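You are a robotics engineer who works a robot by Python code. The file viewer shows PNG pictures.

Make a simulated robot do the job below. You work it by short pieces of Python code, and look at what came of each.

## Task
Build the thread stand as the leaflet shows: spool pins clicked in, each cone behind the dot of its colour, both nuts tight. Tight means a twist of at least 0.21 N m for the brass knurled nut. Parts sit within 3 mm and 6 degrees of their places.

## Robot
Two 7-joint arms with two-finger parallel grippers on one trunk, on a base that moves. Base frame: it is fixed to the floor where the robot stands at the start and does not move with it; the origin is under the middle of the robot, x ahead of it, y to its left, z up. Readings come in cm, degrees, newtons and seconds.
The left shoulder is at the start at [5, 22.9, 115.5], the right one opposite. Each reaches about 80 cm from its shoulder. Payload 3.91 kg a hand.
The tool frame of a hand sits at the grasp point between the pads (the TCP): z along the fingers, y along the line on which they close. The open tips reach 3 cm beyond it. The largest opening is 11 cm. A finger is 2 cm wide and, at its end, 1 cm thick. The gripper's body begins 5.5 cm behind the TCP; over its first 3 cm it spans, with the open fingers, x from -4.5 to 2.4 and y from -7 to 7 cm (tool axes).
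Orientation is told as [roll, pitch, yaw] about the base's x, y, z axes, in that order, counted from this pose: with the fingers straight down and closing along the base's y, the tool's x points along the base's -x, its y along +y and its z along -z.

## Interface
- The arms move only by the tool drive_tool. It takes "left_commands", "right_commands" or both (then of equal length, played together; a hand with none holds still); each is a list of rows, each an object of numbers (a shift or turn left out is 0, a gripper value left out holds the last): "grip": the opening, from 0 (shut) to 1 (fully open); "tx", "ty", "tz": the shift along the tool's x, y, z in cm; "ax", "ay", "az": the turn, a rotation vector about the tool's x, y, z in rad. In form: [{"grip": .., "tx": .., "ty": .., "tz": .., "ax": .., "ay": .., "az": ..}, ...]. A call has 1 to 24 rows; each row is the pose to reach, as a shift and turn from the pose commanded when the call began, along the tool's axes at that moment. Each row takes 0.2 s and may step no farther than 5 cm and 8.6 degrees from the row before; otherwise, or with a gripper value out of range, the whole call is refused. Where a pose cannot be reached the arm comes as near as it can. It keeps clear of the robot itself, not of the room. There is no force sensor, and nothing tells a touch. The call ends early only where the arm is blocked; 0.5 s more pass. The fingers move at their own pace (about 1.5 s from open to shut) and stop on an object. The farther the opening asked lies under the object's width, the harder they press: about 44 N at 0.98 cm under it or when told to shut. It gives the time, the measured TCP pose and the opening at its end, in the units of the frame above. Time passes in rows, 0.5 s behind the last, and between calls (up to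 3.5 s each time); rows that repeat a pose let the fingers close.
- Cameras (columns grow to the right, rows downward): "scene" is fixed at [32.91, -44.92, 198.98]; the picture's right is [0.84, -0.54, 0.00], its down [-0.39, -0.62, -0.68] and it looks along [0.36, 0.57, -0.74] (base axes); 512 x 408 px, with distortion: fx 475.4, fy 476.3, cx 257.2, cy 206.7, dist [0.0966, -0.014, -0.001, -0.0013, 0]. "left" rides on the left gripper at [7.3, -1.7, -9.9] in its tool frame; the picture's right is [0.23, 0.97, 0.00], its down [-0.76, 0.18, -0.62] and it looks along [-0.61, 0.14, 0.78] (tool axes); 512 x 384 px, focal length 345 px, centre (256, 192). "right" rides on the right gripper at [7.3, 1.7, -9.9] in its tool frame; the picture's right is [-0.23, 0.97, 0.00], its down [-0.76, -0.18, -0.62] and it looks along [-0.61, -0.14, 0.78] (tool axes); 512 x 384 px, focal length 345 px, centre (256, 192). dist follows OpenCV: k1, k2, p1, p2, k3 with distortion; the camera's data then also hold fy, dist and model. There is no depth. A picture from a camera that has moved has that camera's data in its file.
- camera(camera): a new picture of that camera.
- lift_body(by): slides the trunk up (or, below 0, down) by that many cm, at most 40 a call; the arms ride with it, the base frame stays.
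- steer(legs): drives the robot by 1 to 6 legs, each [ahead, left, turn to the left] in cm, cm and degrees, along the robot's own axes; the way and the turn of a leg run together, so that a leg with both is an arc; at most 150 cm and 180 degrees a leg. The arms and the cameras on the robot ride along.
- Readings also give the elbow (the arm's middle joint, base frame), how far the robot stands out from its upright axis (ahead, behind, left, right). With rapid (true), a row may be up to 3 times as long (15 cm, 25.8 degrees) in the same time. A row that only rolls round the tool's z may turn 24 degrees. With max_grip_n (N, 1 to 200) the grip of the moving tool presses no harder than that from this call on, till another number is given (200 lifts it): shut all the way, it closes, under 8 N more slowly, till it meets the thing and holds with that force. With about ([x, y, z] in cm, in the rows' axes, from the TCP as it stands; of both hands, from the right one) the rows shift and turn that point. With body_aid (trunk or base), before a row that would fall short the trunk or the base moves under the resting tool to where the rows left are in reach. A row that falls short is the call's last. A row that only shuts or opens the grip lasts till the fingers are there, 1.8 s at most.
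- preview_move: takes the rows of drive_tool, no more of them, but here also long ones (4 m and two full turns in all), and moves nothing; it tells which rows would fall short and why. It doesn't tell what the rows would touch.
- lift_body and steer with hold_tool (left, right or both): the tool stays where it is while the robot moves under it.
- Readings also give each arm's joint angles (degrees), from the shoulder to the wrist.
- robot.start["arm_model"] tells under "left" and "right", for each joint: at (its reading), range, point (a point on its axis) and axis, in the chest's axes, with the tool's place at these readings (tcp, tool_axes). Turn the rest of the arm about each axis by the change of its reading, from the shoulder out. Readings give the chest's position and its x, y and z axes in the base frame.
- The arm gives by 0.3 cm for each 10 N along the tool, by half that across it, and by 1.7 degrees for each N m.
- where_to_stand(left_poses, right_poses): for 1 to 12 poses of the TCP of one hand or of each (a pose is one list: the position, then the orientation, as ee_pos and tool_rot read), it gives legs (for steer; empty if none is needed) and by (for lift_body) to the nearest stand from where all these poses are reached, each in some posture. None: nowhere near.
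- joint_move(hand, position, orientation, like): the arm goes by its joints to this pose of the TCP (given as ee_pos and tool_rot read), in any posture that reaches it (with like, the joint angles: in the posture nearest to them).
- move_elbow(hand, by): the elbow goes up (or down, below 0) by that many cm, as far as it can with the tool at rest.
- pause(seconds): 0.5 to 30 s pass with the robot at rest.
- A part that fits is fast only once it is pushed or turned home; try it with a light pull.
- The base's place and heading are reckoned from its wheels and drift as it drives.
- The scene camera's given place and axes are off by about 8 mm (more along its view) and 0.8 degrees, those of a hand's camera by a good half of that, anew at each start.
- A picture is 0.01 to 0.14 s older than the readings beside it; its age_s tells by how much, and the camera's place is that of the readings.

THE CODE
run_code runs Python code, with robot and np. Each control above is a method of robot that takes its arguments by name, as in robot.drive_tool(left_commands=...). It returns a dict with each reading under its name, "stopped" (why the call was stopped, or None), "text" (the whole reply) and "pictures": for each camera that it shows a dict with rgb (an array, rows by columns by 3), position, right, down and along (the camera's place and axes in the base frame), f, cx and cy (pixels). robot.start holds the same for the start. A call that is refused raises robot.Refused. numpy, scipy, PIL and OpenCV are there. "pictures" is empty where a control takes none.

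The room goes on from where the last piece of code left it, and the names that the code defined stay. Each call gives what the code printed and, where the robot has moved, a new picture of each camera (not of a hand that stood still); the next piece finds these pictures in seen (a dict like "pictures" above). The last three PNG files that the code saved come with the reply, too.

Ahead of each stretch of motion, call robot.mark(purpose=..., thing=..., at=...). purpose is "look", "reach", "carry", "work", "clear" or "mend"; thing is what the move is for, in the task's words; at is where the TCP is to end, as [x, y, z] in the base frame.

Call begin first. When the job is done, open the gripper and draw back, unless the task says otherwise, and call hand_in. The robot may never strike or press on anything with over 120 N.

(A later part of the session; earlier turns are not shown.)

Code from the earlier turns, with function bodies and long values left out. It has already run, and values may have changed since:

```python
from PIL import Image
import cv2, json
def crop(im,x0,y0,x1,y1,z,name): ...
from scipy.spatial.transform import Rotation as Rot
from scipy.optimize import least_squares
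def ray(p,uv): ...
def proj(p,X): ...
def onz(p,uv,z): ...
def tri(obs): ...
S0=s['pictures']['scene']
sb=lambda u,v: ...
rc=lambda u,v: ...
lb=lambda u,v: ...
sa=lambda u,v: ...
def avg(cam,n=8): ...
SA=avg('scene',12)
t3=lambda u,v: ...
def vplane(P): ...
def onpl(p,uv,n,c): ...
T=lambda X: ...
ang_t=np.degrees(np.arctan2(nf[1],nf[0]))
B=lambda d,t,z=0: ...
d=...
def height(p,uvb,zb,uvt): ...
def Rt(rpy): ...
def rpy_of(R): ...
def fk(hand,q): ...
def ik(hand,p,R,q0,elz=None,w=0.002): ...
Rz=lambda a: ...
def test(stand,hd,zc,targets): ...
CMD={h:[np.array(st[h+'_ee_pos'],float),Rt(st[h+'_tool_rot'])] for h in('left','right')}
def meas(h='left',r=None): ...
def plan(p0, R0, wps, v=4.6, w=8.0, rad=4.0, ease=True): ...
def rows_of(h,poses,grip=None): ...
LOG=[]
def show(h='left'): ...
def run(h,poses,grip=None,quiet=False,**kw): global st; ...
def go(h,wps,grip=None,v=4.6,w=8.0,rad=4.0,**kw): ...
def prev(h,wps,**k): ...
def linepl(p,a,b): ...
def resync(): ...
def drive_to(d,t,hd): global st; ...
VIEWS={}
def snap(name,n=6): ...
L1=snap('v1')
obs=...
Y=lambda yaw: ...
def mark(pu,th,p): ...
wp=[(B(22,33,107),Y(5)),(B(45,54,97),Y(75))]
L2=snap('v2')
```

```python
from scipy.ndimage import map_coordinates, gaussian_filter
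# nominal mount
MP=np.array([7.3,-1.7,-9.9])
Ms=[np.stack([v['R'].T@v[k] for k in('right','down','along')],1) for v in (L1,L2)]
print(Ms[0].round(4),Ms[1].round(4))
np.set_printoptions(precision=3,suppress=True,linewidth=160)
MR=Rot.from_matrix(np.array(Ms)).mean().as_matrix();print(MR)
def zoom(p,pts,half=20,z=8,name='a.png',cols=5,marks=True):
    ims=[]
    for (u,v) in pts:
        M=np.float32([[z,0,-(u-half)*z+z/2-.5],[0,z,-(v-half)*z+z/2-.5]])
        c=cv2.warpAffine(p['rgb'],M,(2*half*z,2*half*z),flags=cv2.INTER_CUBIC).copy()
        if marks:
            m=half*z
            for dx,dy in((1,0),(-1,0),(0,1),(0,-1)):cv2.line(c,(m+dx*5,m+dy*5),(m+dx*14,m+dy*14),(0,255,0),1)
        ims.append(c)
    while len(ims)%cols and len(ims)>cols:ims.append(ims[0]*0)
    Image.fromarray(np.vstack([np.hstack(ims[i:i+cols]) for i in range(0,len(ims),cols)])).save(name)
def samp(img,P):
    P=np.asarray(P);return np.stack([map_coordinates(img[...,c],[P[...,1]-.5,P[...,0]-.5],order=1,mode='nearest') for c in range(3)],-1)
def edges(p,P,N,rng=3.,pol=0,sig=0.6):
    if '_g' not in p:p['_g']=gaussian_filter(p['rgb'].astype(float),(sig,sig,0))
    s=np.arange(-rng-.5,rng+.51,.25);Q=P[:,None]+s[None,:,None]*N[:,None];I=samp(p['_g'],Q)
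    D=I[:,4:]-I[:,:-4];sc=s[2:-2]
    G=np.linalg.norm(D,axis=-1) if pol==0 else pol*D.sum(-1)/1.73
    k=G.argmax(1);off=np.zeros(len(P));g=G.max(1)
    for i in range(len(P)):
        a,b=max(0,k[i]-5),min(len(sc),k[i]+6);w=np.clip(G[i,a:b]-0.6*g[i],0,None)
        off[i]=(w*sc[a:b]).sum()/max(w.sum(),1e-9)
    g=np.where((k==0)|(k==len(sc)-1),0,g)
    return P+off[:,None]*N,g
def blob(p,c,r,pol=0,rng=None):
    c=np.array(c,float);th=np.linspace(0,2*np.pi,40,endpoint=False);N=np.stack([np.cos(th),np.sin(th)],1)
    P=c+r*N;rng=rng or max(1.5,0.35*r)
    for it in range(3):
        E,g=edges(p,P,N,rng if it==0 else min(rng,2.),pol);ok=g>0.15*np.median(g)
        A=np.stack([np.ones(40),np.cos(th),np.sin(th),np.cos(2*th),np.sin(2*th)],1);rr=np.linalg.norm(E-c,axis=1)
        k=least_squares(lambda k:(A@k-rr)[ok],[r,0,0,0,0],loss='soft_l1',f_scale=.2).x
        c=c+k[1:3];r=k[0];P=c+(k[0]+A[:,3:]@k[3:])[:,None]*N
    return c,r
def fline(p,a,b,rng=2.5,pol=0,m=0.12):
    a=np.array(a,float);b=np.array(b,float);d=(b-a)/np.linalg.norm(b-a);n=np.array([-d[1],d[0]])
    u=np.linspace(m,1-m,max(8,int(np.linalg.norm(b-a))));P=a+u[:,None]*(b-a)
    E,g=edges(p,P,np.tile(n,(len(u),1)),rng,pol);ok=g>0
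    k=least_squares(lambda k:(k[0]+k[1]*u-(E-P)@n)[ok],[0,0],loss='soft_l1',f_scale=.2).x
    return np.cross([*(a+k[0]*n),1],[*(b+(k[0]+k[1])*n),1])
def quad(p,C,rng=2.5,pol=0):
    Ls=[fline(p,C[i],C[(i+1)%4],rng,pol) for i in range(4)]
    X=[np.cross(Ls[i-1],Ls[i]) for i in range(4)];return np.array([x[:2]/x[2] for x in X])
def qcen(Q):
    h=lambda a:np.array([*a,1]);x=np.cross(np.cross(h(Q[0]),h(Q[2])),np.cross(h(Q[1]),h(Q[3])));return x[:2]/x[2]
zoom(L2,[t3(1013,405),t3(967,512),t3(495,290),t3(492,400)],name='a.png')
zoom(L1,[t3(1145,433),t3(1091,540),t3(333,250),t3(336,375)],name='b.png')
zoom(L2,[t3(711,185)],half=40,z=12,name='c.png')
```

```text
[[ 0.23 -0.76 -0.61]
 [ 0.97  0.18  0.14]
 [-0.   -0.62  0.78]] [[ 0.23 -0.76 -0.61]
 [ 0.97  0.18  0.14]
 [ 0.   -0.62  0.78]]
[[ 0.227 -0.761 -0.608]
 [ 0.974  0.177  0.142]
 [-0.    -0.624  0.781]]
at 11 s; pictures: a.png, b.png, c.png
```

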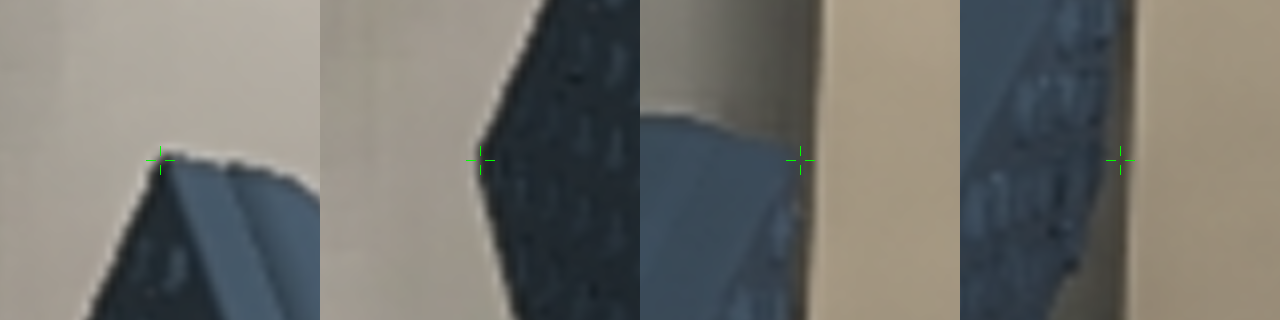

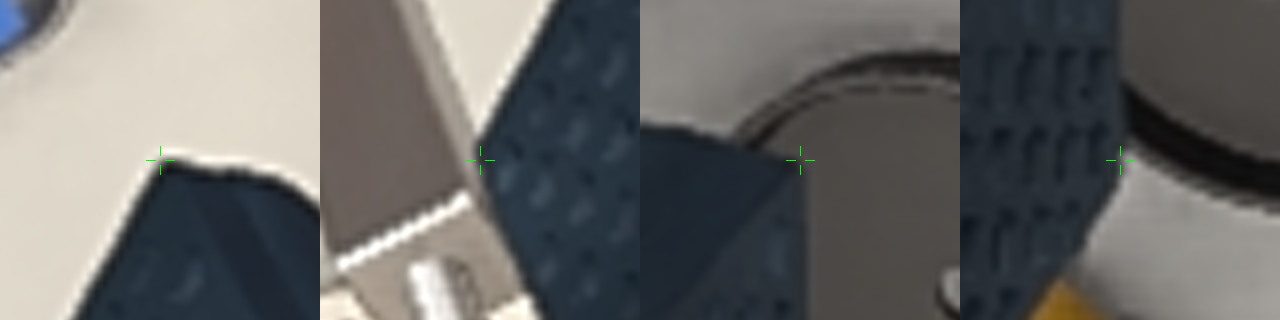

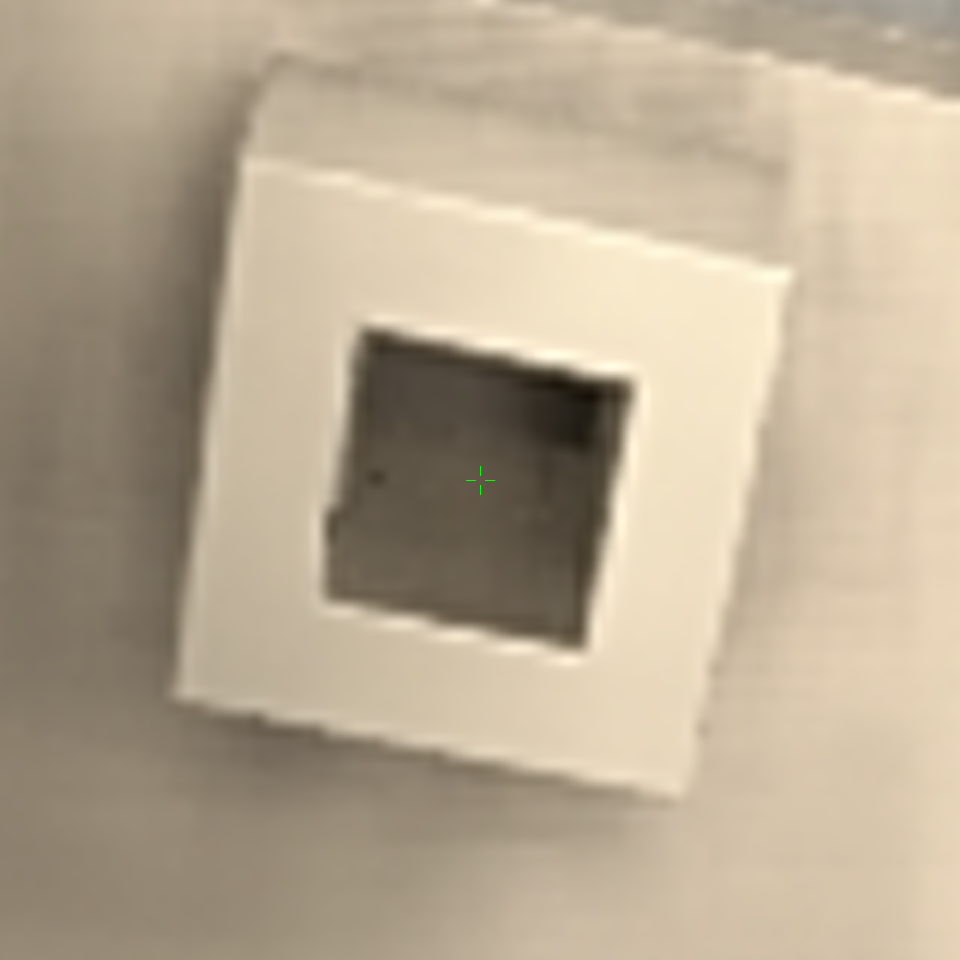

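```python
MP=np.array([7.3,-1.7,-9.9])
def vpose(v):
    Rc=np.stack([v['right'],v['down'],v['along']],1);R2=Rc@MR.T
    R=Rot.from_matrix(np.array([v['R'],R2])).mean().as_matrix()
    return (v['tcp']+v['position']-R@MP)/2,R
CAL=dict(m=np.zeros(6),s=np.zeros(6))
def camof(p,R,m=None):
    m=CAL['m'] if m is None else m
    Rc=R@Rot.from_rotvec(np.radians(m[3:6])).as_matrix()@MR
    return dict(position=p+R@(MP+m[:3]),right=Rc[:,0],down=Rc[:,1],along=Rc[:,2],f=345.,cx=256.,cy=192.)
def scam(s=None):
    s=CAL['s'] if s is None else s
    Q=Rot.from_rotvec(np.radians(s[3:6])).as_matrix();c={k:S0[k] for k in('f','fy','cx','cy','dist')}
    c['position']=S0['position']+s[:3]
    for k in('right','down','along'):c[k]=Q@S0[k]
    return c
OBS=[] # (view,point,uv,sigma)
for n,(a,b) in obs.items():
    sg=1.5 if n in('bincorner','leafBL') else .4
    OBS+=[('S',n,np.array(a),sg),('v1',n,np.array(b),sg*1.2)]
Qo=quad(L2,[t3(653,105),t3(789,133),t3(762,264),t3(636,238)]);Qi=quad(L2,[t3(680,147),t3(750,160),t3(738,227),t3(671,214)])
hr=blob(L2,t3(678,373),5);hw=blob(L2,t3(641,596),4);dr=blob(L2,t3(856,405),10.5);dw=blob(L2,t3(794,619),8.5,pol=1)
print(Qo,Qi,hr,hw,dr,dw)
for n,a,b in [('0sock',sa(642,598),qcen(Qi)),('0hr',sa(580,559),hr[0]),('0hw',sa(494,455),hw[0]),('0dr',sa(473,599),dr[0]),('0dw',sa(390,493),dw[0]),('0c4',sa(537,722),t3(989,125)),('0c3',sa(765,633),t3(513,20))]:
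    sg=.8 if 'c' in n[1] else .35
    OBS+=[('S',n,np.array(a),sg),('v2',n,np.array(b),sg)]
FING=[(11.03,1,1,(381.6,144.0)),(11.03,1,-1,(362.9,179.0)),(11.03,-1,1,(111.6,83.4)),(11.03,-1,-1,(112.0,127)),(6.98,1,1,(337.8,134.2)),(6.98,1,-1,(322.1,170.3)),(6.98,-1,1,(165.6,96.3))]
SAMEZ=[['dish1','dish2','dish3','dish4'],['ins1','ins2','ins3'],['barL','b1','b2','b3','b4'],['0hr','0hw','0dr','0dw','0c4','0c3']]
PT={};VD={};EXTRA=[]
def bundle(verbose=True):
    vs=sorted({o[0] for o in OBS}-{'S'});ps=sorted({o[1] for o in OBS});vp={v:vpose(VIEWS[v]) for v in vs}
    for n in ps:
        if n not in PT:
            ob=[(scam() if o[0]=='S' else camof(*vp[o[0]]),o[2]) for o in OBS if o[1]==n]
            PT[n]=tri(ob)[0] if len(ob)>1 else onz(*ob[0],83)
    x0=np.concatenate([CAL['m'],CAL['s'],[1.,3.,0.]]+[VD.get(v,np.zeros(6)) for v in vs]+[PT[n] for n in ps])
    def un(x):
        return x[:6],x[6:12],x[12:15],{v:x[15+6*i:21+6*i] for i,v in enumerate(vs)},{n:x[15+6*len(vs)+3*i:18+6*len(vs)+3*i] for i,n in enumerate(ps)}
    def f(x,det=False):
        m,s,fg,vd,P=un(x);C={v:camof(vp[v][0]+vd[v][:3],Rot.from_rotvec(np.radians(vd[v][3:])).as_matrix()@vp[v][1],m) for v in vs};C['S']=scam(s)
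        r=[(proj(C[v],P[n])-uv)/sg for v,n,uv,sg in OBS]
        if det:return r
        c0=camof(np.zeros(3),np.eye(3),m)
        r+=[(proj(c0,[sx*fg[0],sy*(w/2+fg[2]),fg[1]])-uv)/.8 for w,sy,sx,uv in FING]
        r+=[m[:3]/.35,m[3:]/.35,s[:3]/1.2,s[3:]/.8,(fg-[1,3,0])/[.15,.05,.1]]+[vd[v]/[.04,.04,.04,.06,.06,.06] for v in vs]
        for g in SAMEZ:
            z=np.array([P[n][2] for n in g if n in P]);r.append((z-z.mean())/.02)
        for e in EXTRA:r.append(np.atleast_1d(e(P)))
        return np.concatenate(r)
    res=least_squares(f,x0,loss='soft_l1',f_scale=2.)
    m,s,fg,vd,P=un(res.x);CAL['m']=m;CAL['s']=s;VD.update(vd);PT.update(P)
    sd=np.sqrt(np.diag(np.linalg.pinv(res.jac.T@res.jac)));CAL['sd']=un(sd)
    print('cost',res.cost,'n',len(res.fun),'m',m,'sd',sd[:6],'\ns',s,'fing',fg)
    for o,r in zip(OBS,f(res.x,True)):
        if np.linalg.norm(r)>3:print('  big',o[0],o[1],r*o[3])
    if verbose:
        for n in ps:print(n,T(P[n]),CAL['sd'][4][n])
def cam(v):
    p,R=vpose(VIEWS[v]);d=VD.get(v,np.zeros(6));c=camof(p+d[:3],Rot.from_rotvec(np.radians(d[3:])).as_matrix()@R);c['rgb']=VIEWS[v]['rgb'];return c
bundle()
zs=PT['0sock'][2];c=cam('v2')
for Q in(Qo,Qi):
    X=np.array([T(onz(c,q,zs)) for q in Q]);print(X,np.linalg.norm(X-np.roll(X,1,0),axis=1))
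a=T(PT['0hw'])-T(PT['0hr']);print(np.degrees(np.arctan2(a[1],a[0])),np.linalg.norm(a))
```

```text
[[216.992  34.114]
 [263.247  44.079]
 [253.942  88.211]
 [211.429  79.989]] [[227.191  48.875]
 [249.75   53.771]
 [245.55   75.87 ]
 [223.481  71.436]] (array([225.991, 124.658]), np.float64(4.815463302542716)) (array([213.918, 198.72 ]), np.float64(3.6742217307163383)) (array([285.624, 135.368]), np.float64(10.484729098208907)) (array([264.993, 206.589]), np.float64(8.646746362694056))
cost 6.275451834387849 n 155 m [-0.176  0.258  0.126 -0.035 -0.231 -0.5  ] sd [0.095 0.084 0.13  0.255 0.287 0.189] 
s [ 0.79   0.189  0.523 -0.557  0.432 -0.152] fing [0.948 2.998 0.079]
0c3 [50.269 51.413 81.769] [0.112 0.123 0.338]
0c4 [39.704 53.845 81.769] [0.099 0.124 0.338]
0dr [42.535 61.121 81.769] [0.085 0.184 0.338]
0dw [44.304 68.871 81.769] [0.102 0.268 0.338]
0hr [47.373 60.017 81.77 ] [0.082 0.185 0.338]
0hw [49.134 67.757 81.769] [0.104 0.273 0.339]
0sock [46.078 54.365 84.054] [0.062 0.137 0.361]
b1 [33.508 10.673 82.542] [0.267 0.152 0.447]
b2 [33.471  2.716 82.542] [0.288 0.18  0.447]
b3 [33.489 -5.259 82.542] [0.312 0.236 0.447]
b4 [ 33.43  -13.159  82.541] [0.336 0.303 0.447]
barL [33.52  16.471 82.542] [0.253 0.164 0.447]
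bincorner [30.667 23.666 89.532] [0.703 0.396 1.149]
blue [ 6.788 -2.644 91.612] [0.138 0.25  0.325]
dish1 [15.935 13.935 80.732] [0.145 0.133 0.445]
dish2 [15.933  5.44  80.733] [0.168 0.175 0.444]
dish3 [15.884 -3.009 80.734] [0.193 0.245 0.444]
dish4 [25.326  2.128 80.732] [0.237 0.192 0.444]
ins1 [22.938 16.136 84.451] [0.164 0.128 0.42 ]
ins2 [25.647 11.487 84.451] [0.199 0.132 0.42 ]
ins3 [ 22.165 -19.095  84.449] [0.268 0.372 0.419]
leafBL [49.067 27.508 80.683] [1.087 0.629 1.271]
pin4 [ 6.391  2.999 89.02 ] [0.136 0.204 0.358]
stud [ 27.427  15.763 102.958] [0.227 0.072 0.265]
[[47.186 52.592 84.054]
 [44.326 53.254 84.054]
 [44.996 56.114 84.054]
 [47.837 55.47  84.054]] [2.951 2.935 2.937 2.913]
[[46.622 53.487 84.054]
 [45.199 53.826 84.054]
 [45.531 55.249 84.054]
 [46.978 54.915 84.054]] [1.472 1.463 1.462 1.485]
77.179139529256 7.938486529352408
at 11 s; pictures: none, as the robot has not moved
```

```python
ps=PT['0sock'].copy();g=np.array([ps[0],ps[1],85.5])
mark('reach','base plate',g)
go('left',[(g+[0,0,4],Y(77)),(g,Y(77))],grip=5.0,v=3.5)
L3=snap('v3');crop(L3['rgb'],0,0,512,300,3,'a.png')
c=cam('v3')
for n in('0sock','0hr','0dr'):print(n,proj(c,PT[n])*3)
```

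```text
left t 12.7 pos [97.69 73.1  85.44] rpy [0.2, -0.2, 87.4] w 5.0 dev [ 0.103  0.165 -0.06 ] q [  88.  101. -109.   72.   97.  -70.   97.] elbT [ 19.  62. 114.] stop None
0sock [756.889 459.055]
0hr [683.456 657.039]
0dr [945.912 701.95 ]
at 13 s; pictures: scene, left, a.png
```

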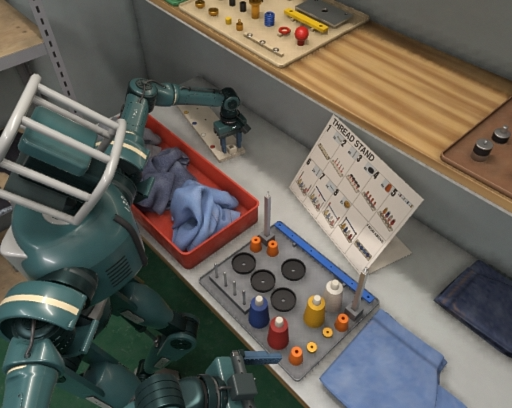

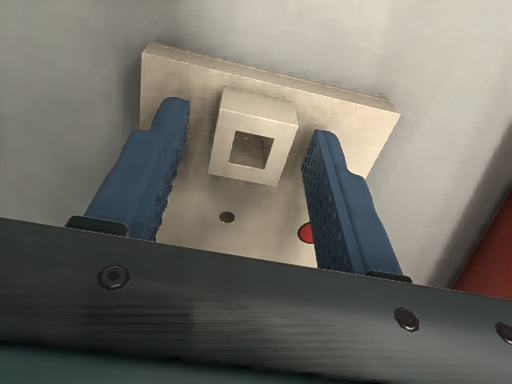

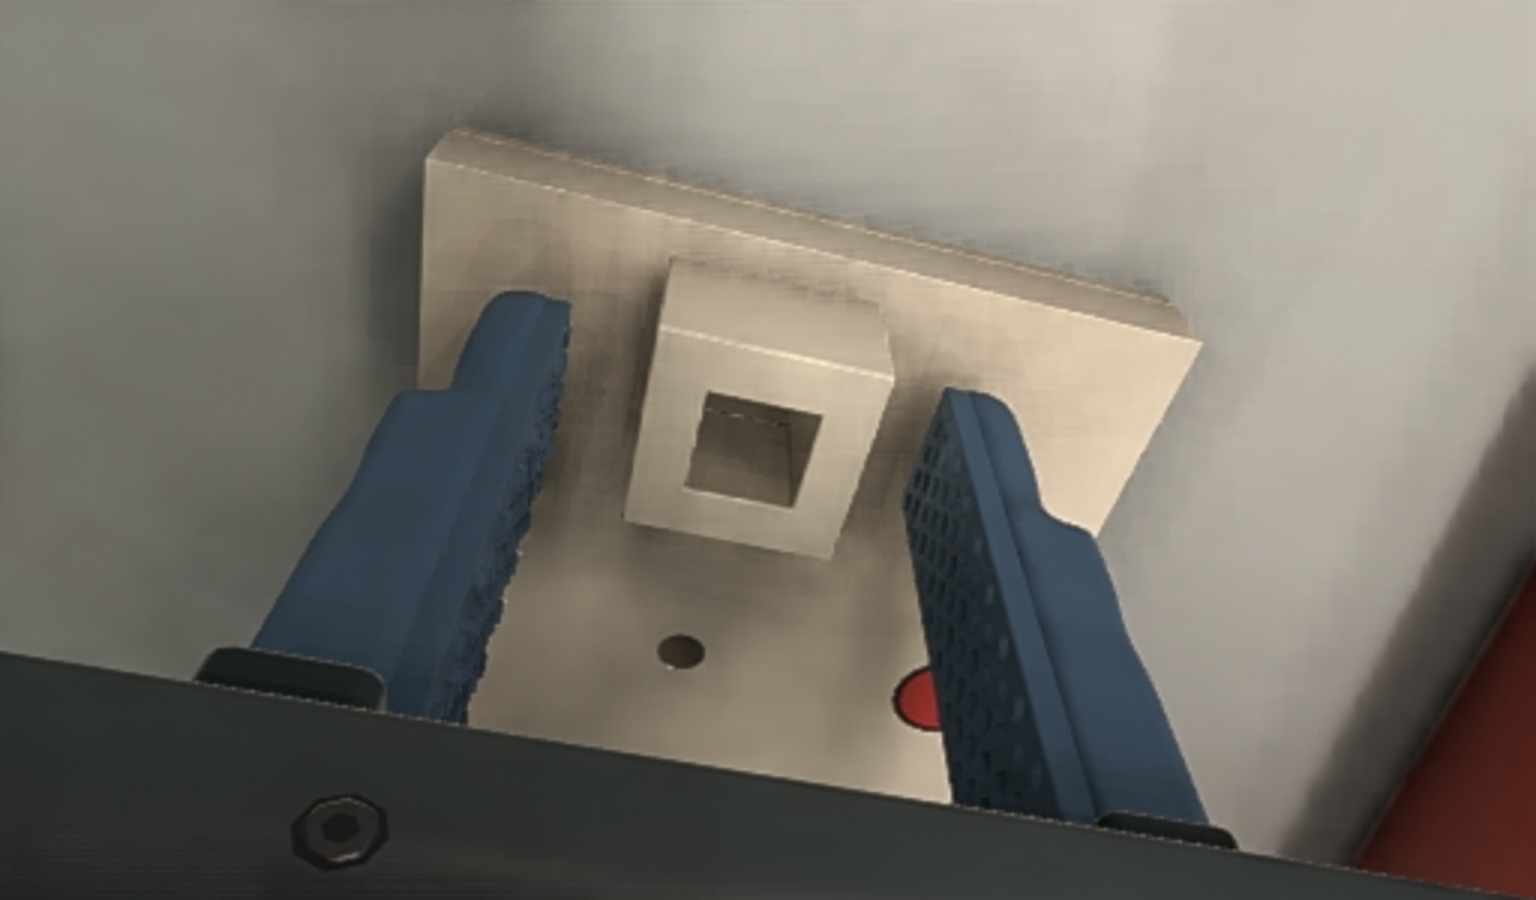

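```python
Qo3=quad(L3,[t3(659,328),t3(895,379),t3(831,558),t3(625,519)]);Qi3=quad(L3,[t3(707,391),t3(823,415),t3(793,506),t3(684,486)])
h3=blob(L3,t3(681,651),7);print(Qo3,Qi3,h3)
OBS+=[('v3','0sock',qcen(Qi3),.3),('v3','0hr',h3[0],.3),('v3','0c4',np.array(t3(1202,343)),.8),('v3','0c3',np.array(t3(426,159)),.8)]
for i in range(4):
    OBS+=[('v2',f'0so{i}',Qo[i],.4),('v3',f'0so{i}',Qo3[i],.4),('v2',f'0si{i}',Qi[i],.4),('v3',f'0si{i}',Qi3[i],.4)]
SAMEZ.append(['0sock']+[f'0s{k}{i}' for k in'oi' for i in range(4)])
FING+=[(5.0,1,1,t3(946,388)),(5.0,1,-1,t3(903,500)),(5.0,-1,1,t3(571,303))]
bundle()
p,R=vpose(L3);print('socket in tool',R.T@(PT['0sock']-p))
c=cam('v3')
for Q in(Qo3,Qi3):
    X=np.array([T(onz(c,q,PT['0sock'][2])) for q in Q]);print(np.linalg.norm(X-np.roll(X,1,0),axis=1))
def zof(c,X,uv):return least_squares(lambda z:proj(c,[X[0],X[1],z[0]])-uv,[X[2]]).x[0]
print('table',zof(c,PT['0c3'],t3(458,128)),zof(c,PT['0c4'],t3(1168,298)),'hole dia',2*h3[1]*np.dot(PT['0hr']-c['position'],c['along'])/345)
```

```text
[[219.46  108.867]
 [298.958 125.061]
 [276.77  186.717]
 [207.766 173.581]] [[235.681 130.375]
 [274.422 138.611]
 [264.496 169.443]
 [228.302 162.489]] (array([227.136, 217.298]), np.float64(6.560477490664367))
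cost 9.392872194402095 n 216 m [-0.153  0.29   0.09   0.089 -0.23  -0.469] sd [0.069 0.059 0.106 0.181 0.199 0.16 ] 
s [ 0.839  0.192  0.849 -0.636  0.517 -0.155] fing [0.955 3.    0.094]
0c3 [50.35  51.447 81.571] [0.056 0.079 0.168]
0c4 [39.671 53.9   81.572] [0.071 0.079 0.168]
0dr [42.549 61.22  81.571] [0.061 0.112 0.168]
0dw [44.336 69.032 81.571] [0.076 0.159 0.168]
0hr [47.425 60.101 81.569] [0.045 0.118 0.167]
0hw [49.208 67.917 81.57 ] [0.069 0.16  0.169]
0si0 [46.688 53.546 83.788] [0.035 0.081 0.159]
0si1 [45.226 53.885 83.788] [0.036 0.08  0.159]
0si2 [45.565 55.326 83.788] [0.037 0.089 0.159]
0si3 [47.028 54.996 83.789] [0.036 0.089 0.159]
0so0 [47.25  52.67  83.793] [0.035 0.077 0.159]
0so1 [44.342 53.303 83.788] [0.039 0.076 0.159]
0so2 [45.022 56.21  83.79 ] [0.04  0.094 0.158]
0so3 [47.895 55.556 83.789] [0.037 0.094 0.159]
0sock [46.125 54.439 83.79 ] [0.034 0.084 0.158]
b1 [33.472 10.633 82.508] [0.263 0.125 0.413]
b2 [33.437  2.664 82.509] [0.282 0.159 0.413]
b3 [33.457 -5.327 82.508] [0.304 0.219 0.412]
b4 [ 33.399 -13.244  82.508] [0.327 0.288 0.412]
barL [33.482 16.439 82.508] [0.249 0.132 0.413]
bincorner [30.649 23.654 89.489] [0.7   0.381 1.139]
blue [ 6.728 -2.689 91.626] [0.111 0.241 0.315]
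dish1 [15.88  13.905 80.706] [0.122 0.11  0.425]
dish2 [15.876  5.394 80.707] [0.143 0.159 0.424]
dish3 [15.824 -3.074 80.708] [0.166 0.23  0.424]
dish4 [25.279  2.075 80.706] [0.222 0.174 0.424]
ins1 [22.892 16.112 84.44 ] [0.155 0.104 0.393]
ins2 [25.602 11.457 84.44 ] [0.19  0.11  0.392]
ins3 [ 22.116 -19.189  84.44 ] [0.248 0.359 0.392]
leafBL [49.038 27.474 80.613] [1.08  0.601 1.251]
pin4 [ 6.33   2.962 89.022] [0.107 0.194 0.348]
stud [ 27.43   15.76  102.942] [0.227 0.065 0.251]
socket in tool [0.087 0.065 1.701]
[2.942 2.975 2.992 2.945]
[1.49  1.506 1.48  1.497]
table 80.06308172934662 80.02222815101563 hole dia 0.7140354793756319
at 13 s; pictures: none, as the robot has not moved
```

```python
def grip(w,n=1,**kw): return run('left',[tuple(CMD['left'])]*n,w,**kw)
def rel(d,R=None): return (CMD['left'][0]+np.asarray(d,float),CMD['left'][1] if R is None else R)
mark('reach','base plate',CMD['left'][0]-[0,0,.3])
run('left',[rel([0,0,-.3])],5.0,quiet=True)
grip(0,max_grip_n=30)
ax=B(np.cos(np.radians(77)),np.sin(np.radians(77)))-B(0,0)
mark('carry','base plate',B(40,31,85.2))
p1=rel(-0.25*ax);p2=rel(-0.6*ax)
run('left',[p1,p2])
```

```text
left t 14.8 pos [97.5  73.07 85.14] rpy [0.1, -0.2, 87.4] w 2.99 dev [-0.087  0.135 -0.06 ] q [  87.  101. -109.   72.   97.  -70.   97.] elbT [ 19.  62. 114.] stop None
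left t 15.5 pos [97.5  73.06 85.14] rpy [-0.1, -0.3, 87.3] w 2.99 dev [-0.058  0.724 -0.06 ] q [  87.  101. -109.   73.   97.  -70.   98.] elbT [ 19.  62. 114.] stop None
at 16 s; pictures: scene, left
```

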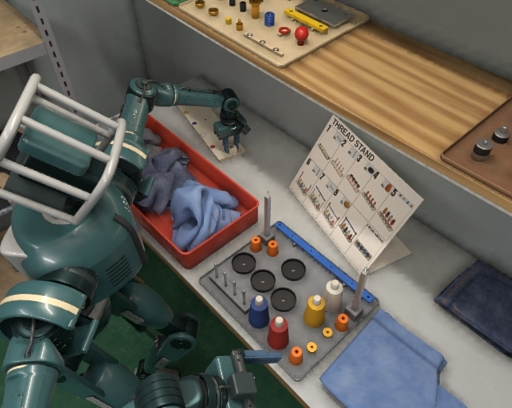

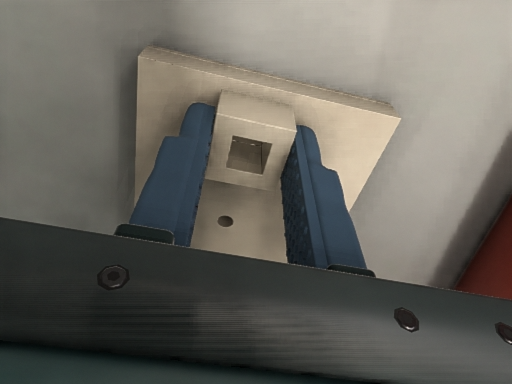

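```python
a=LOG[-2]['pictures']['left'];b=LOG[-1]['pictures']['left']
print(a['position'],b['position'],LOG[-2]['left_joint angles'],LOG[-1]['left_joint angles'])
for p in(a,b):
    l=fline(p,(510,195),(457,283),rng=4);print('bin edge u at v=240',-(l[1]*240+l[2])/l[0], 'hole',blob(p,(225.5,221),6.5), quad(p,[(232,136),(272,144),(261,175),(225,168)]).ravel())
d=np.clip(128+4*(a['rgb'].astype(int)-b['rgb']),0,255).astype(np.uint8)
Image.fromarray(np.hstack([a['rgb'],b['rgb'],d])).save('a.png')
```

```text
Traceback (most recent call last):
  File "code23", line 2, in <module>
    a=LOG[-2]['pictures']['left'];b=LOG[-1]['pictures']['left']
      ~~~~~~~~~~~~~~~~~~~^^^^^^^^
KeyError: 'left'
at 16 s; pictures: none, as the robot has not moved
```

```python
L4=snap('v4')
for r in LOG[-4:]:print(r['left_ee_pos'],r['left_tool_rot'],r['left_joint angles'],r['left_gripper_width'])
print(L3['position'],L4['position'])
h4=blob(L4,(225.5,221),6.5);Qi4=quad(L4,[(232,136),(272,144),(261,175),(225,168)])
c=cam('v4');print(T(onz(c,h4[0],PT['0hr'][2])),T(PT['0hr']));print(T(onz(c,qcen(Qi4),PT['0sock'][2])),T(PT['0sock']))
for v in('v3','v4'):
    l=fline(VIEWS[v],(510,193),(457,281),rng=6);c=cam(v);print([T(onz(c,(-(l[1]*y+l[2])/l[0],y),80.3)) for y in(200,275)])
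print(LOG[-1]['text'])
```

```text
[97.69, 73.1, 85.44] [0.2, -0.2, 87.4] [87.6, 101.1, -108.6, 72.4, 96.9, -70.5, 97.2] 5.0
[97.51, 73.07, 85.15] [0.2, -0.2, 87.4] [87.4, 101.1, -109.0, 72.5, 97.1, -69.8, 97.3] 5.0
[97.5, 73.07, 85.14] [0.1, -0.2, 87.4] [87.4, 101.0, -109.1, 72.5, 97.2, -69.8, 97.3] 2.99
[97.5, 73.06, 85.14] [-0.1, -0.3, 87.3] [87.3, 101.1, -108.8, 73.0, 96.7, -69.8, 97.9] 2.99
[99.1  65.7  95.42] [98.94 65.72 95.15]
[47.382 60.189 81.569] [47.425 60.101 81.569]
[46.08  54.523 83.79 ] [46.125 54.439 83.79 ]
[array([31.62 , 59.769, 80.3  ]), array([31.63, 66.61, 80.3 ])]
[array([31.511, 59.517, 80.3  ]), array([32.067, 66.224, 80.3  ])]
time_s: 15.5
left_ee_pos: [97.5, 73.06, 85.14]
left_tool_rot: [-0.1, -0.3, 87.3]
left_gripper_width: 2.99
left_joint angles: [87.3, 101.1, -108.8, 73.0, 96.7, -69.8, 97.9]
left_elbow: [69.65, 75.95, 114.34]
right_ee_pos: [51.69, -22.09, 122.92]
right_tool_rot: [-0.1, -61.7, -17.0]
right_gripper_width: 10.99
right_joint angles: [89.8, 78.4, -56.3, 110.7, -90.2, 60.6, -167.0]
right_elbow: [10.37, -13.55, 115.99]
left joints allow a turn about the tool's z of: [270.0, -70.0]
trunk travel left (down, up): [-37.2, 13.1]
robot x, y, heading: [34.43, 35.28, -39.9]
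stands out: [55.3, 29.5, 74.7, 59.3]
chest position: [34.5, 35.35, 114.79]
chest axes: [[0.7676, -0.6409, 0.0006], [0.6409, 0.7676, -0.0008], [0.0, 0.001, 1.0]]
at 16 s; pictures: none, as the robot has not moved
```

```python
g=CMD['left'][0]+0.6*ax
mark('clear','base plate',g+[0,0,18])
run('left',[(g,Y(77))],None,quiet=True)
run('left',[(g,Y(77))],5.0,quiet=True,max_grip_n=200)
go('left',[(g+[0,0,5],Y(77)),(B(44,55,103),Y(70))],grip=5.0)
L5=snap('v5');crop(L5['rgb'],0,0,512,300,3,'a.png')
crop(SA['rgb'],30,200,140,330,9,'b.png')
crop(robot.camera(camera='scene')['pictures']['scene']['rgb'],120,330,300,408,7,'c.png')
```

```text
left t 18.6 pos [ 95.64  73.4  102.99] rpy [0.0, 0.1, 80.5] w 4.99 dev [ 0.211  0.21  -0.01 ] q [ 100.  107.  -83.   80.   84. -105.   93.] elbT [ 16.  65. 114.] stop None
at 19 s; pictures: scene, left, a.png, b.png, c.png
```

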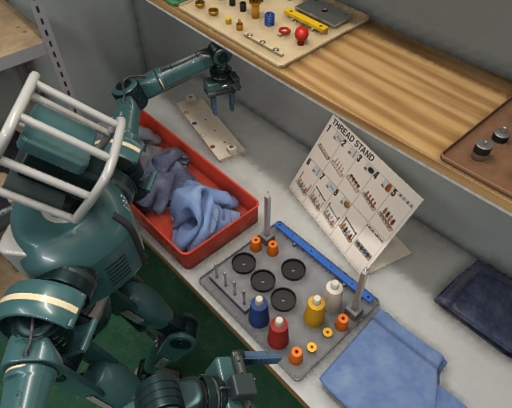

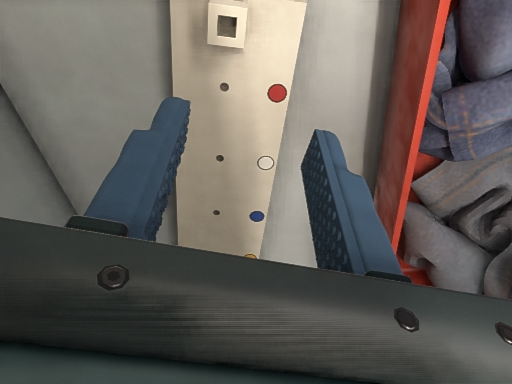

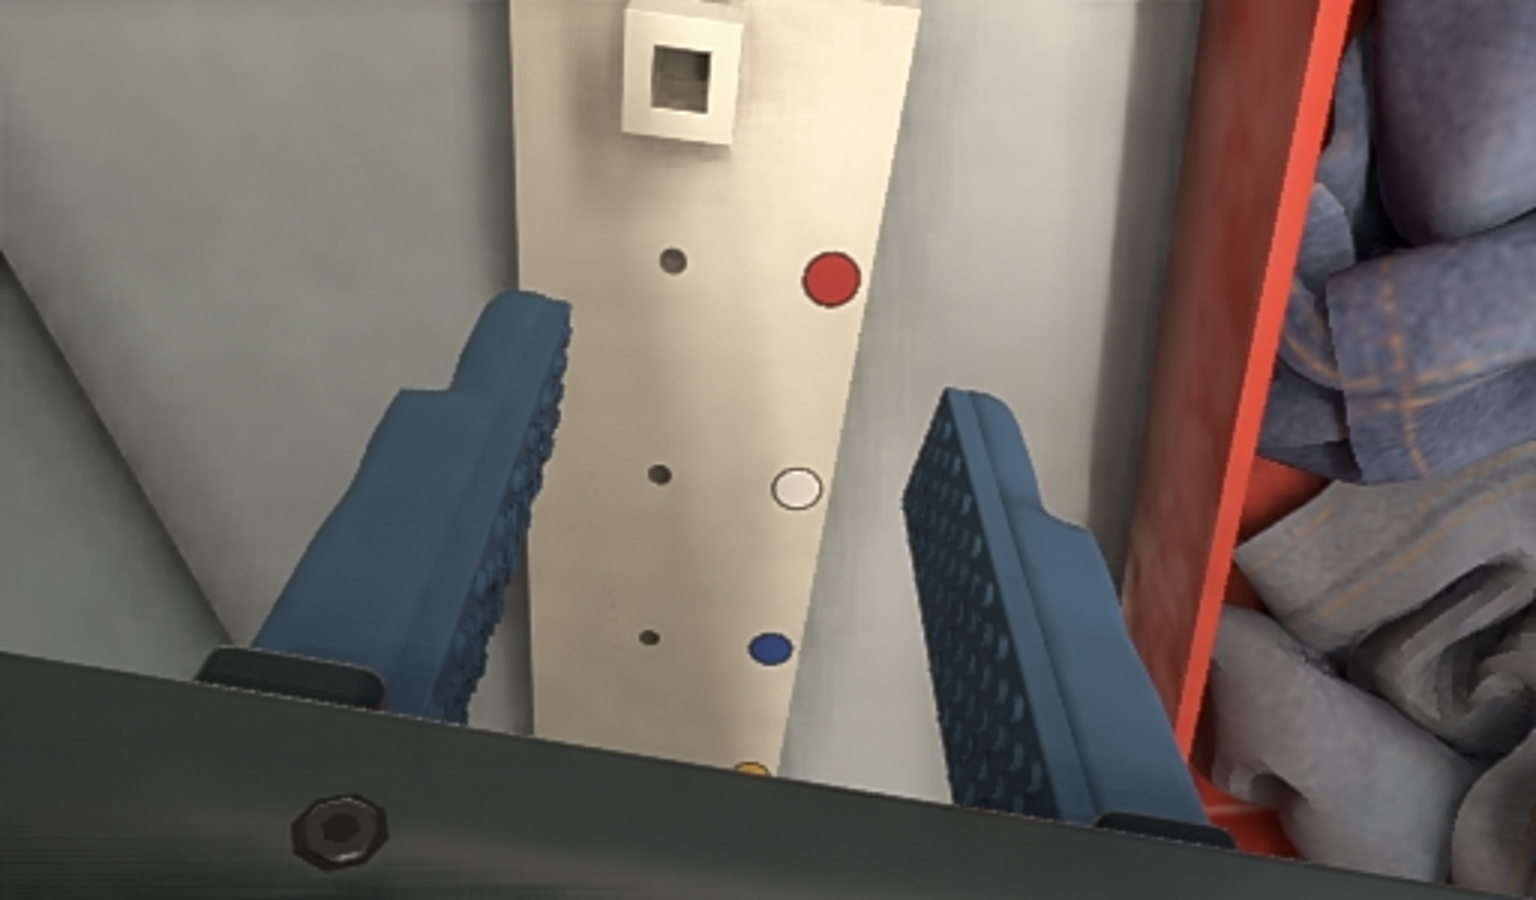

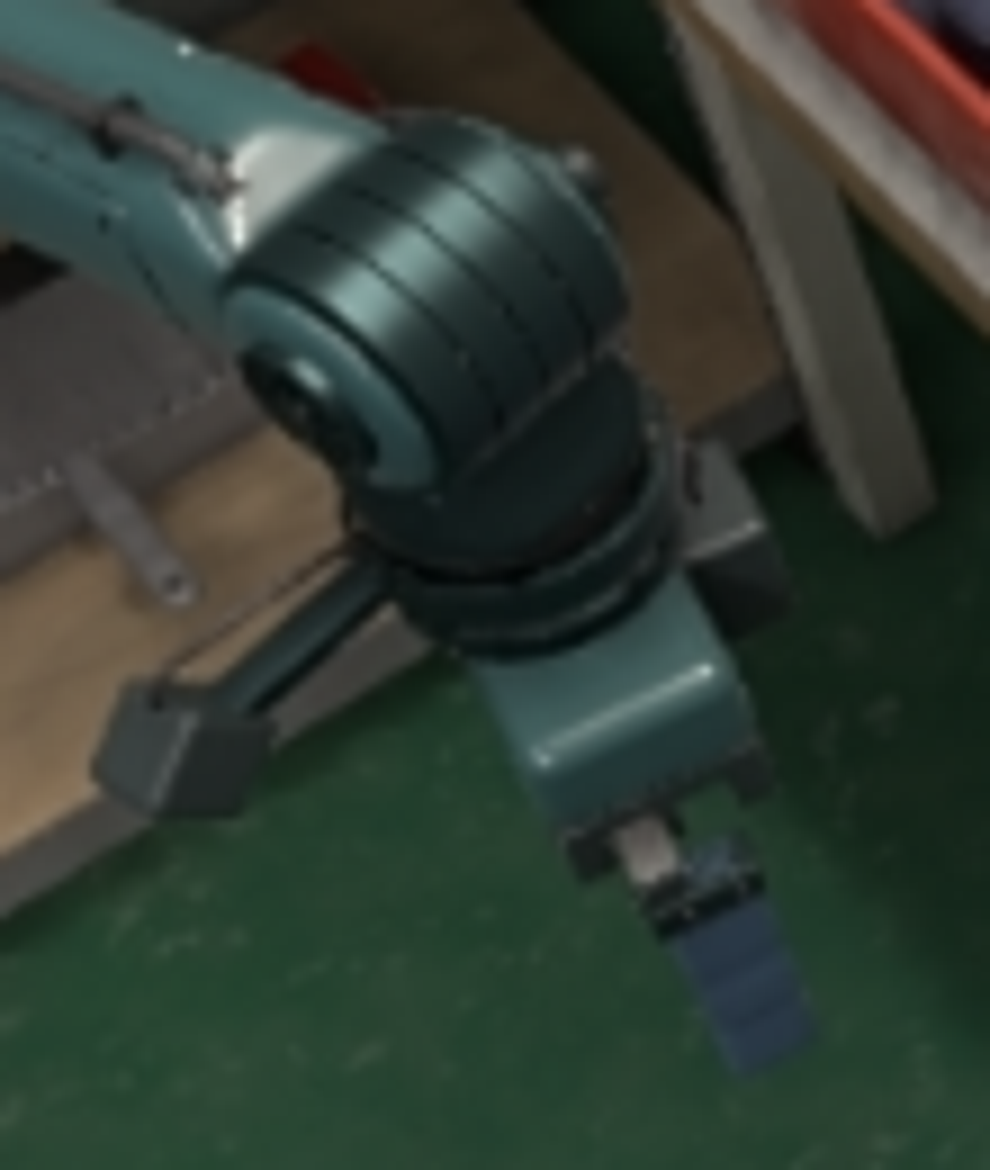

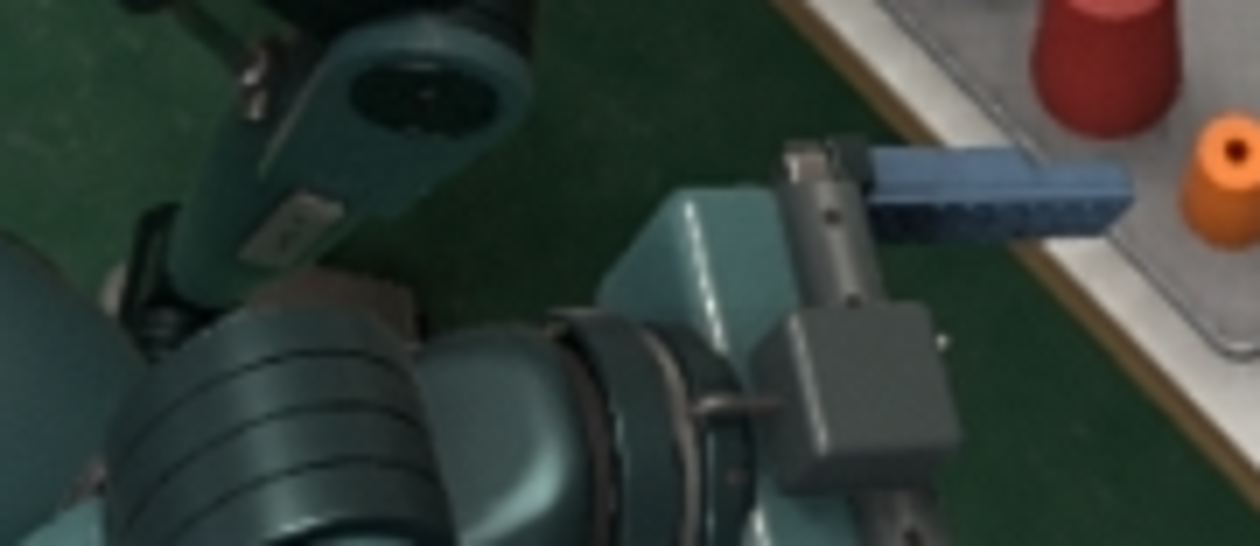

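```python
Qi5=quad(L5,[t3(653,44),t3(711,52),t3(708,113),t3(651,106)])
OBS+=[('v5',f'0si{i}',Qi5[i],.4) for i in range(4)]
for n,uv,r,pol in[('0hr',t3(673,261),4.3,0),('0hw',t3(659,474),3.5,0),('0hb',t3(649,637),2.8,0),('0dr',t3(831,279),9.3,0),('0db',t3(770,649),6.3,0)]:
    b=blob(L5,uv,r,pol);OBS.append(('v5',n,b[0],.3))
OBS+=[('S','0hb',np.array(sa(411,355)),.35),('S','0db',np.array(sa(310,388)),.35)]
SAMEZ[3]+=['0hb','0db']
bundle(False)
for n in['0sock','0hr','0hw','0hb','0dr','0db']:print(n,T(PT[n]))
print(np.linalg.norm(PT['0hr']-PT['0hw']),np.linalg.norm(PT['0hb']-PT['0hw']),np.linalg.norm((PT['0hr']-PT['0sock'])[:2]))
for v in('v2','v3','v5'):
    p,R=vpose(VIEWS[v]);print(v,VD[v],p+VD[v][:3]-VIEWS[v]['cmd'][0])
tg=[('pin1',6.3,15,91,-60),('pin4',6.3,3,91,-60),('hole y',52.8,83.5,91,30),('hole r',47.4,60,91,10),('dish1',16,14,84,-90),('dish2',16,5.4,84,-90),('dish y',52.8,83.5,85,77),('dish y',52.8,83.5,85,-13),('postL',27.4,15.8,101,-90),('sockL',54,89,101,-13)]
for hd,s_ in [(-60,(-21.2,50.5)),(-70,(-21.2,54.5))]:
    print(hd);test(s_,hd,114.8,tg)
```

```text
cost 10.66155156428764 n 246 m [-0.153  0.288  0.089  0.085 -0.23  -0.474] sd [0.065 0.05  0.105 0.148 0.162 0.153] 
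s [ 0.819  0.307  0.768 -0.641  0.504 -0.183] fing [0.955 2.999 0.095]
0sock [46.121 54.427 83.809]
0hr [47.417 60.07  81.606]
0hw [49.196 67.845 81.608]
0hb [50.976 75.585 81.607]
0dr [42.55  61.189 81.608]
0db [46.133 76.726 81.608]
7.976020448712051 7.941573284436776 5.790431843708122
v2 [ 0.006  0.006 -0.018 -0.014 -0.003  0.004] [0.077 0.147 0.056]
v3 [-0.008 -0.004  0.01   0.007  0.001 -0.009] [0.1   0.157 0.002]
v5 [ 0.003 -0.     0.01   0.01  -0.004  0.008] [0.125 0.142 0.054]
-60
pin1 [ 101.   22. -113.   98.   98.  -71.   73.] 0.0 [ 24.  37. 120.]
pin4 [ 101.   -0. -122.   59.  117.  -70.   51.] 0.0 [ 15.  30. 120.]
hole y [ 53. 106. -95.  44. 127. -71.  21.] 0.0 [ 25.  78. 119.]
hole r [ 51. 107. -73.  88. 102. -70.  51.] 0.0 [ 25.  77. 120.]
dish1 [ 101.   23. -129.   85.  105.  -57.   24.] 0.0 [ 25.  38. 119.]
dish2 [ 101.    2. -145.   57.  136.  -55.    4.] 0.0 [ 16.  31. 119.]
dish y [  44.   99. -105.   39.  147.  -62.   61.] 0.01 [ 27.  75. 116.]
dish y [ 27.  98. -95.  39. 155. -61. -31.] 0.01 [ 27.  74. 117.]
postL [ 102.   40. -100.   79.  100.  -90.    8.] 0.0 [ 29.  46. 120.]
sockL [ 39.  97. -52.   8. 103. -93. -40.] 0.49 [ 28.  74. 117.]
-70
pin1 [ 102.   30. -114.   98.   98.  -71.   74.] 0.0 [ 25.  37. 120.]
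pin4 [ 101.    9. -123.   59.  117.  -70.   52.] 0.0 [ 15.  30. 120.]
hole y [  65.  117. -108.   49.  127.  -69.   23.] 0.0 [ 25.  78. 119.]
hole r [ 66. 117. -88.  91. 101. -70.  53.] 0.0 [ 25.  78. 120.]
dish1 [ 102.   32. -131.   86.  105.  -57.   26.] 0.0 [ 25.  38. 119.]
dish2 [ 101.   12. -145.   58.  134.  -56.    6.] 0.0 [ 17.  31. 119.]
dish y [  52.  107. -126.   44.  161.  -58.   57.] 0.0 [ 28.  74. 118.]
dish y [  51.  107. -126.   44.  161.  -58.  -33.] 0.01 [ 28.  74. 118.]
postL [ 105.   50. -104.   80.  100.  -89.    9.] 0.0 [ 30.  46. 120.]
sockL [ 65. 111. -92.  17. 118. -91. -36.] 0.02 [ 27.  75. 119.]
at 19 s; pictures: none, as the robot has not moved
```

```python
mark('reach','spool pin',B(6.3,15,97))
drive_to(-21.3,53.3,-65)
L6=snap('v6');crop(L6['rgb'],0,0,512,300,3,'a.png')
```

```text
leg [-20.143  14.565] -14.82806713554927
time_s: 20.7
left_ee_pos: [100.1, 80.82, 102.94]
left_tool_rot: [0.1, 0.0, 65.8]
left_gripper_width: 4.99
left_joint angles: [99.5, 107.3, -83.4, 80.5, 84.4, -105.0, 92.7]
left_elbow: [73.23, 92.21, 114.72]
right_ee_pos: [33.13, -0.25, 122.84]
right_tool_rot: [0.0, -61.8, -32.1]
right_gripper_width: 10.99
right_joint angles: [89.2, 79.0, -56.6, 111.3, -90.4, 59.7, -167.0]
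right_elbow: [-4.88, 18.71, 116.48]
trunk travel left (down, up): [-37.4, 12.9]
robot x, y, heading: [31.12, 59.78, -54.7]
stands out: [55.4, 29.5, 73.3, 59.4]
chest position: [31.15, 59.84, 115.4]
chest axes: [[0.5779, -0.8161, 0.0002], [0.8161, 0.5779, -0.0001], [0.0, 0.0003, 1.0]]
T [-21.669  53.273   0.   ]
at 21 s; pictures: scene, right, left, a.png
```

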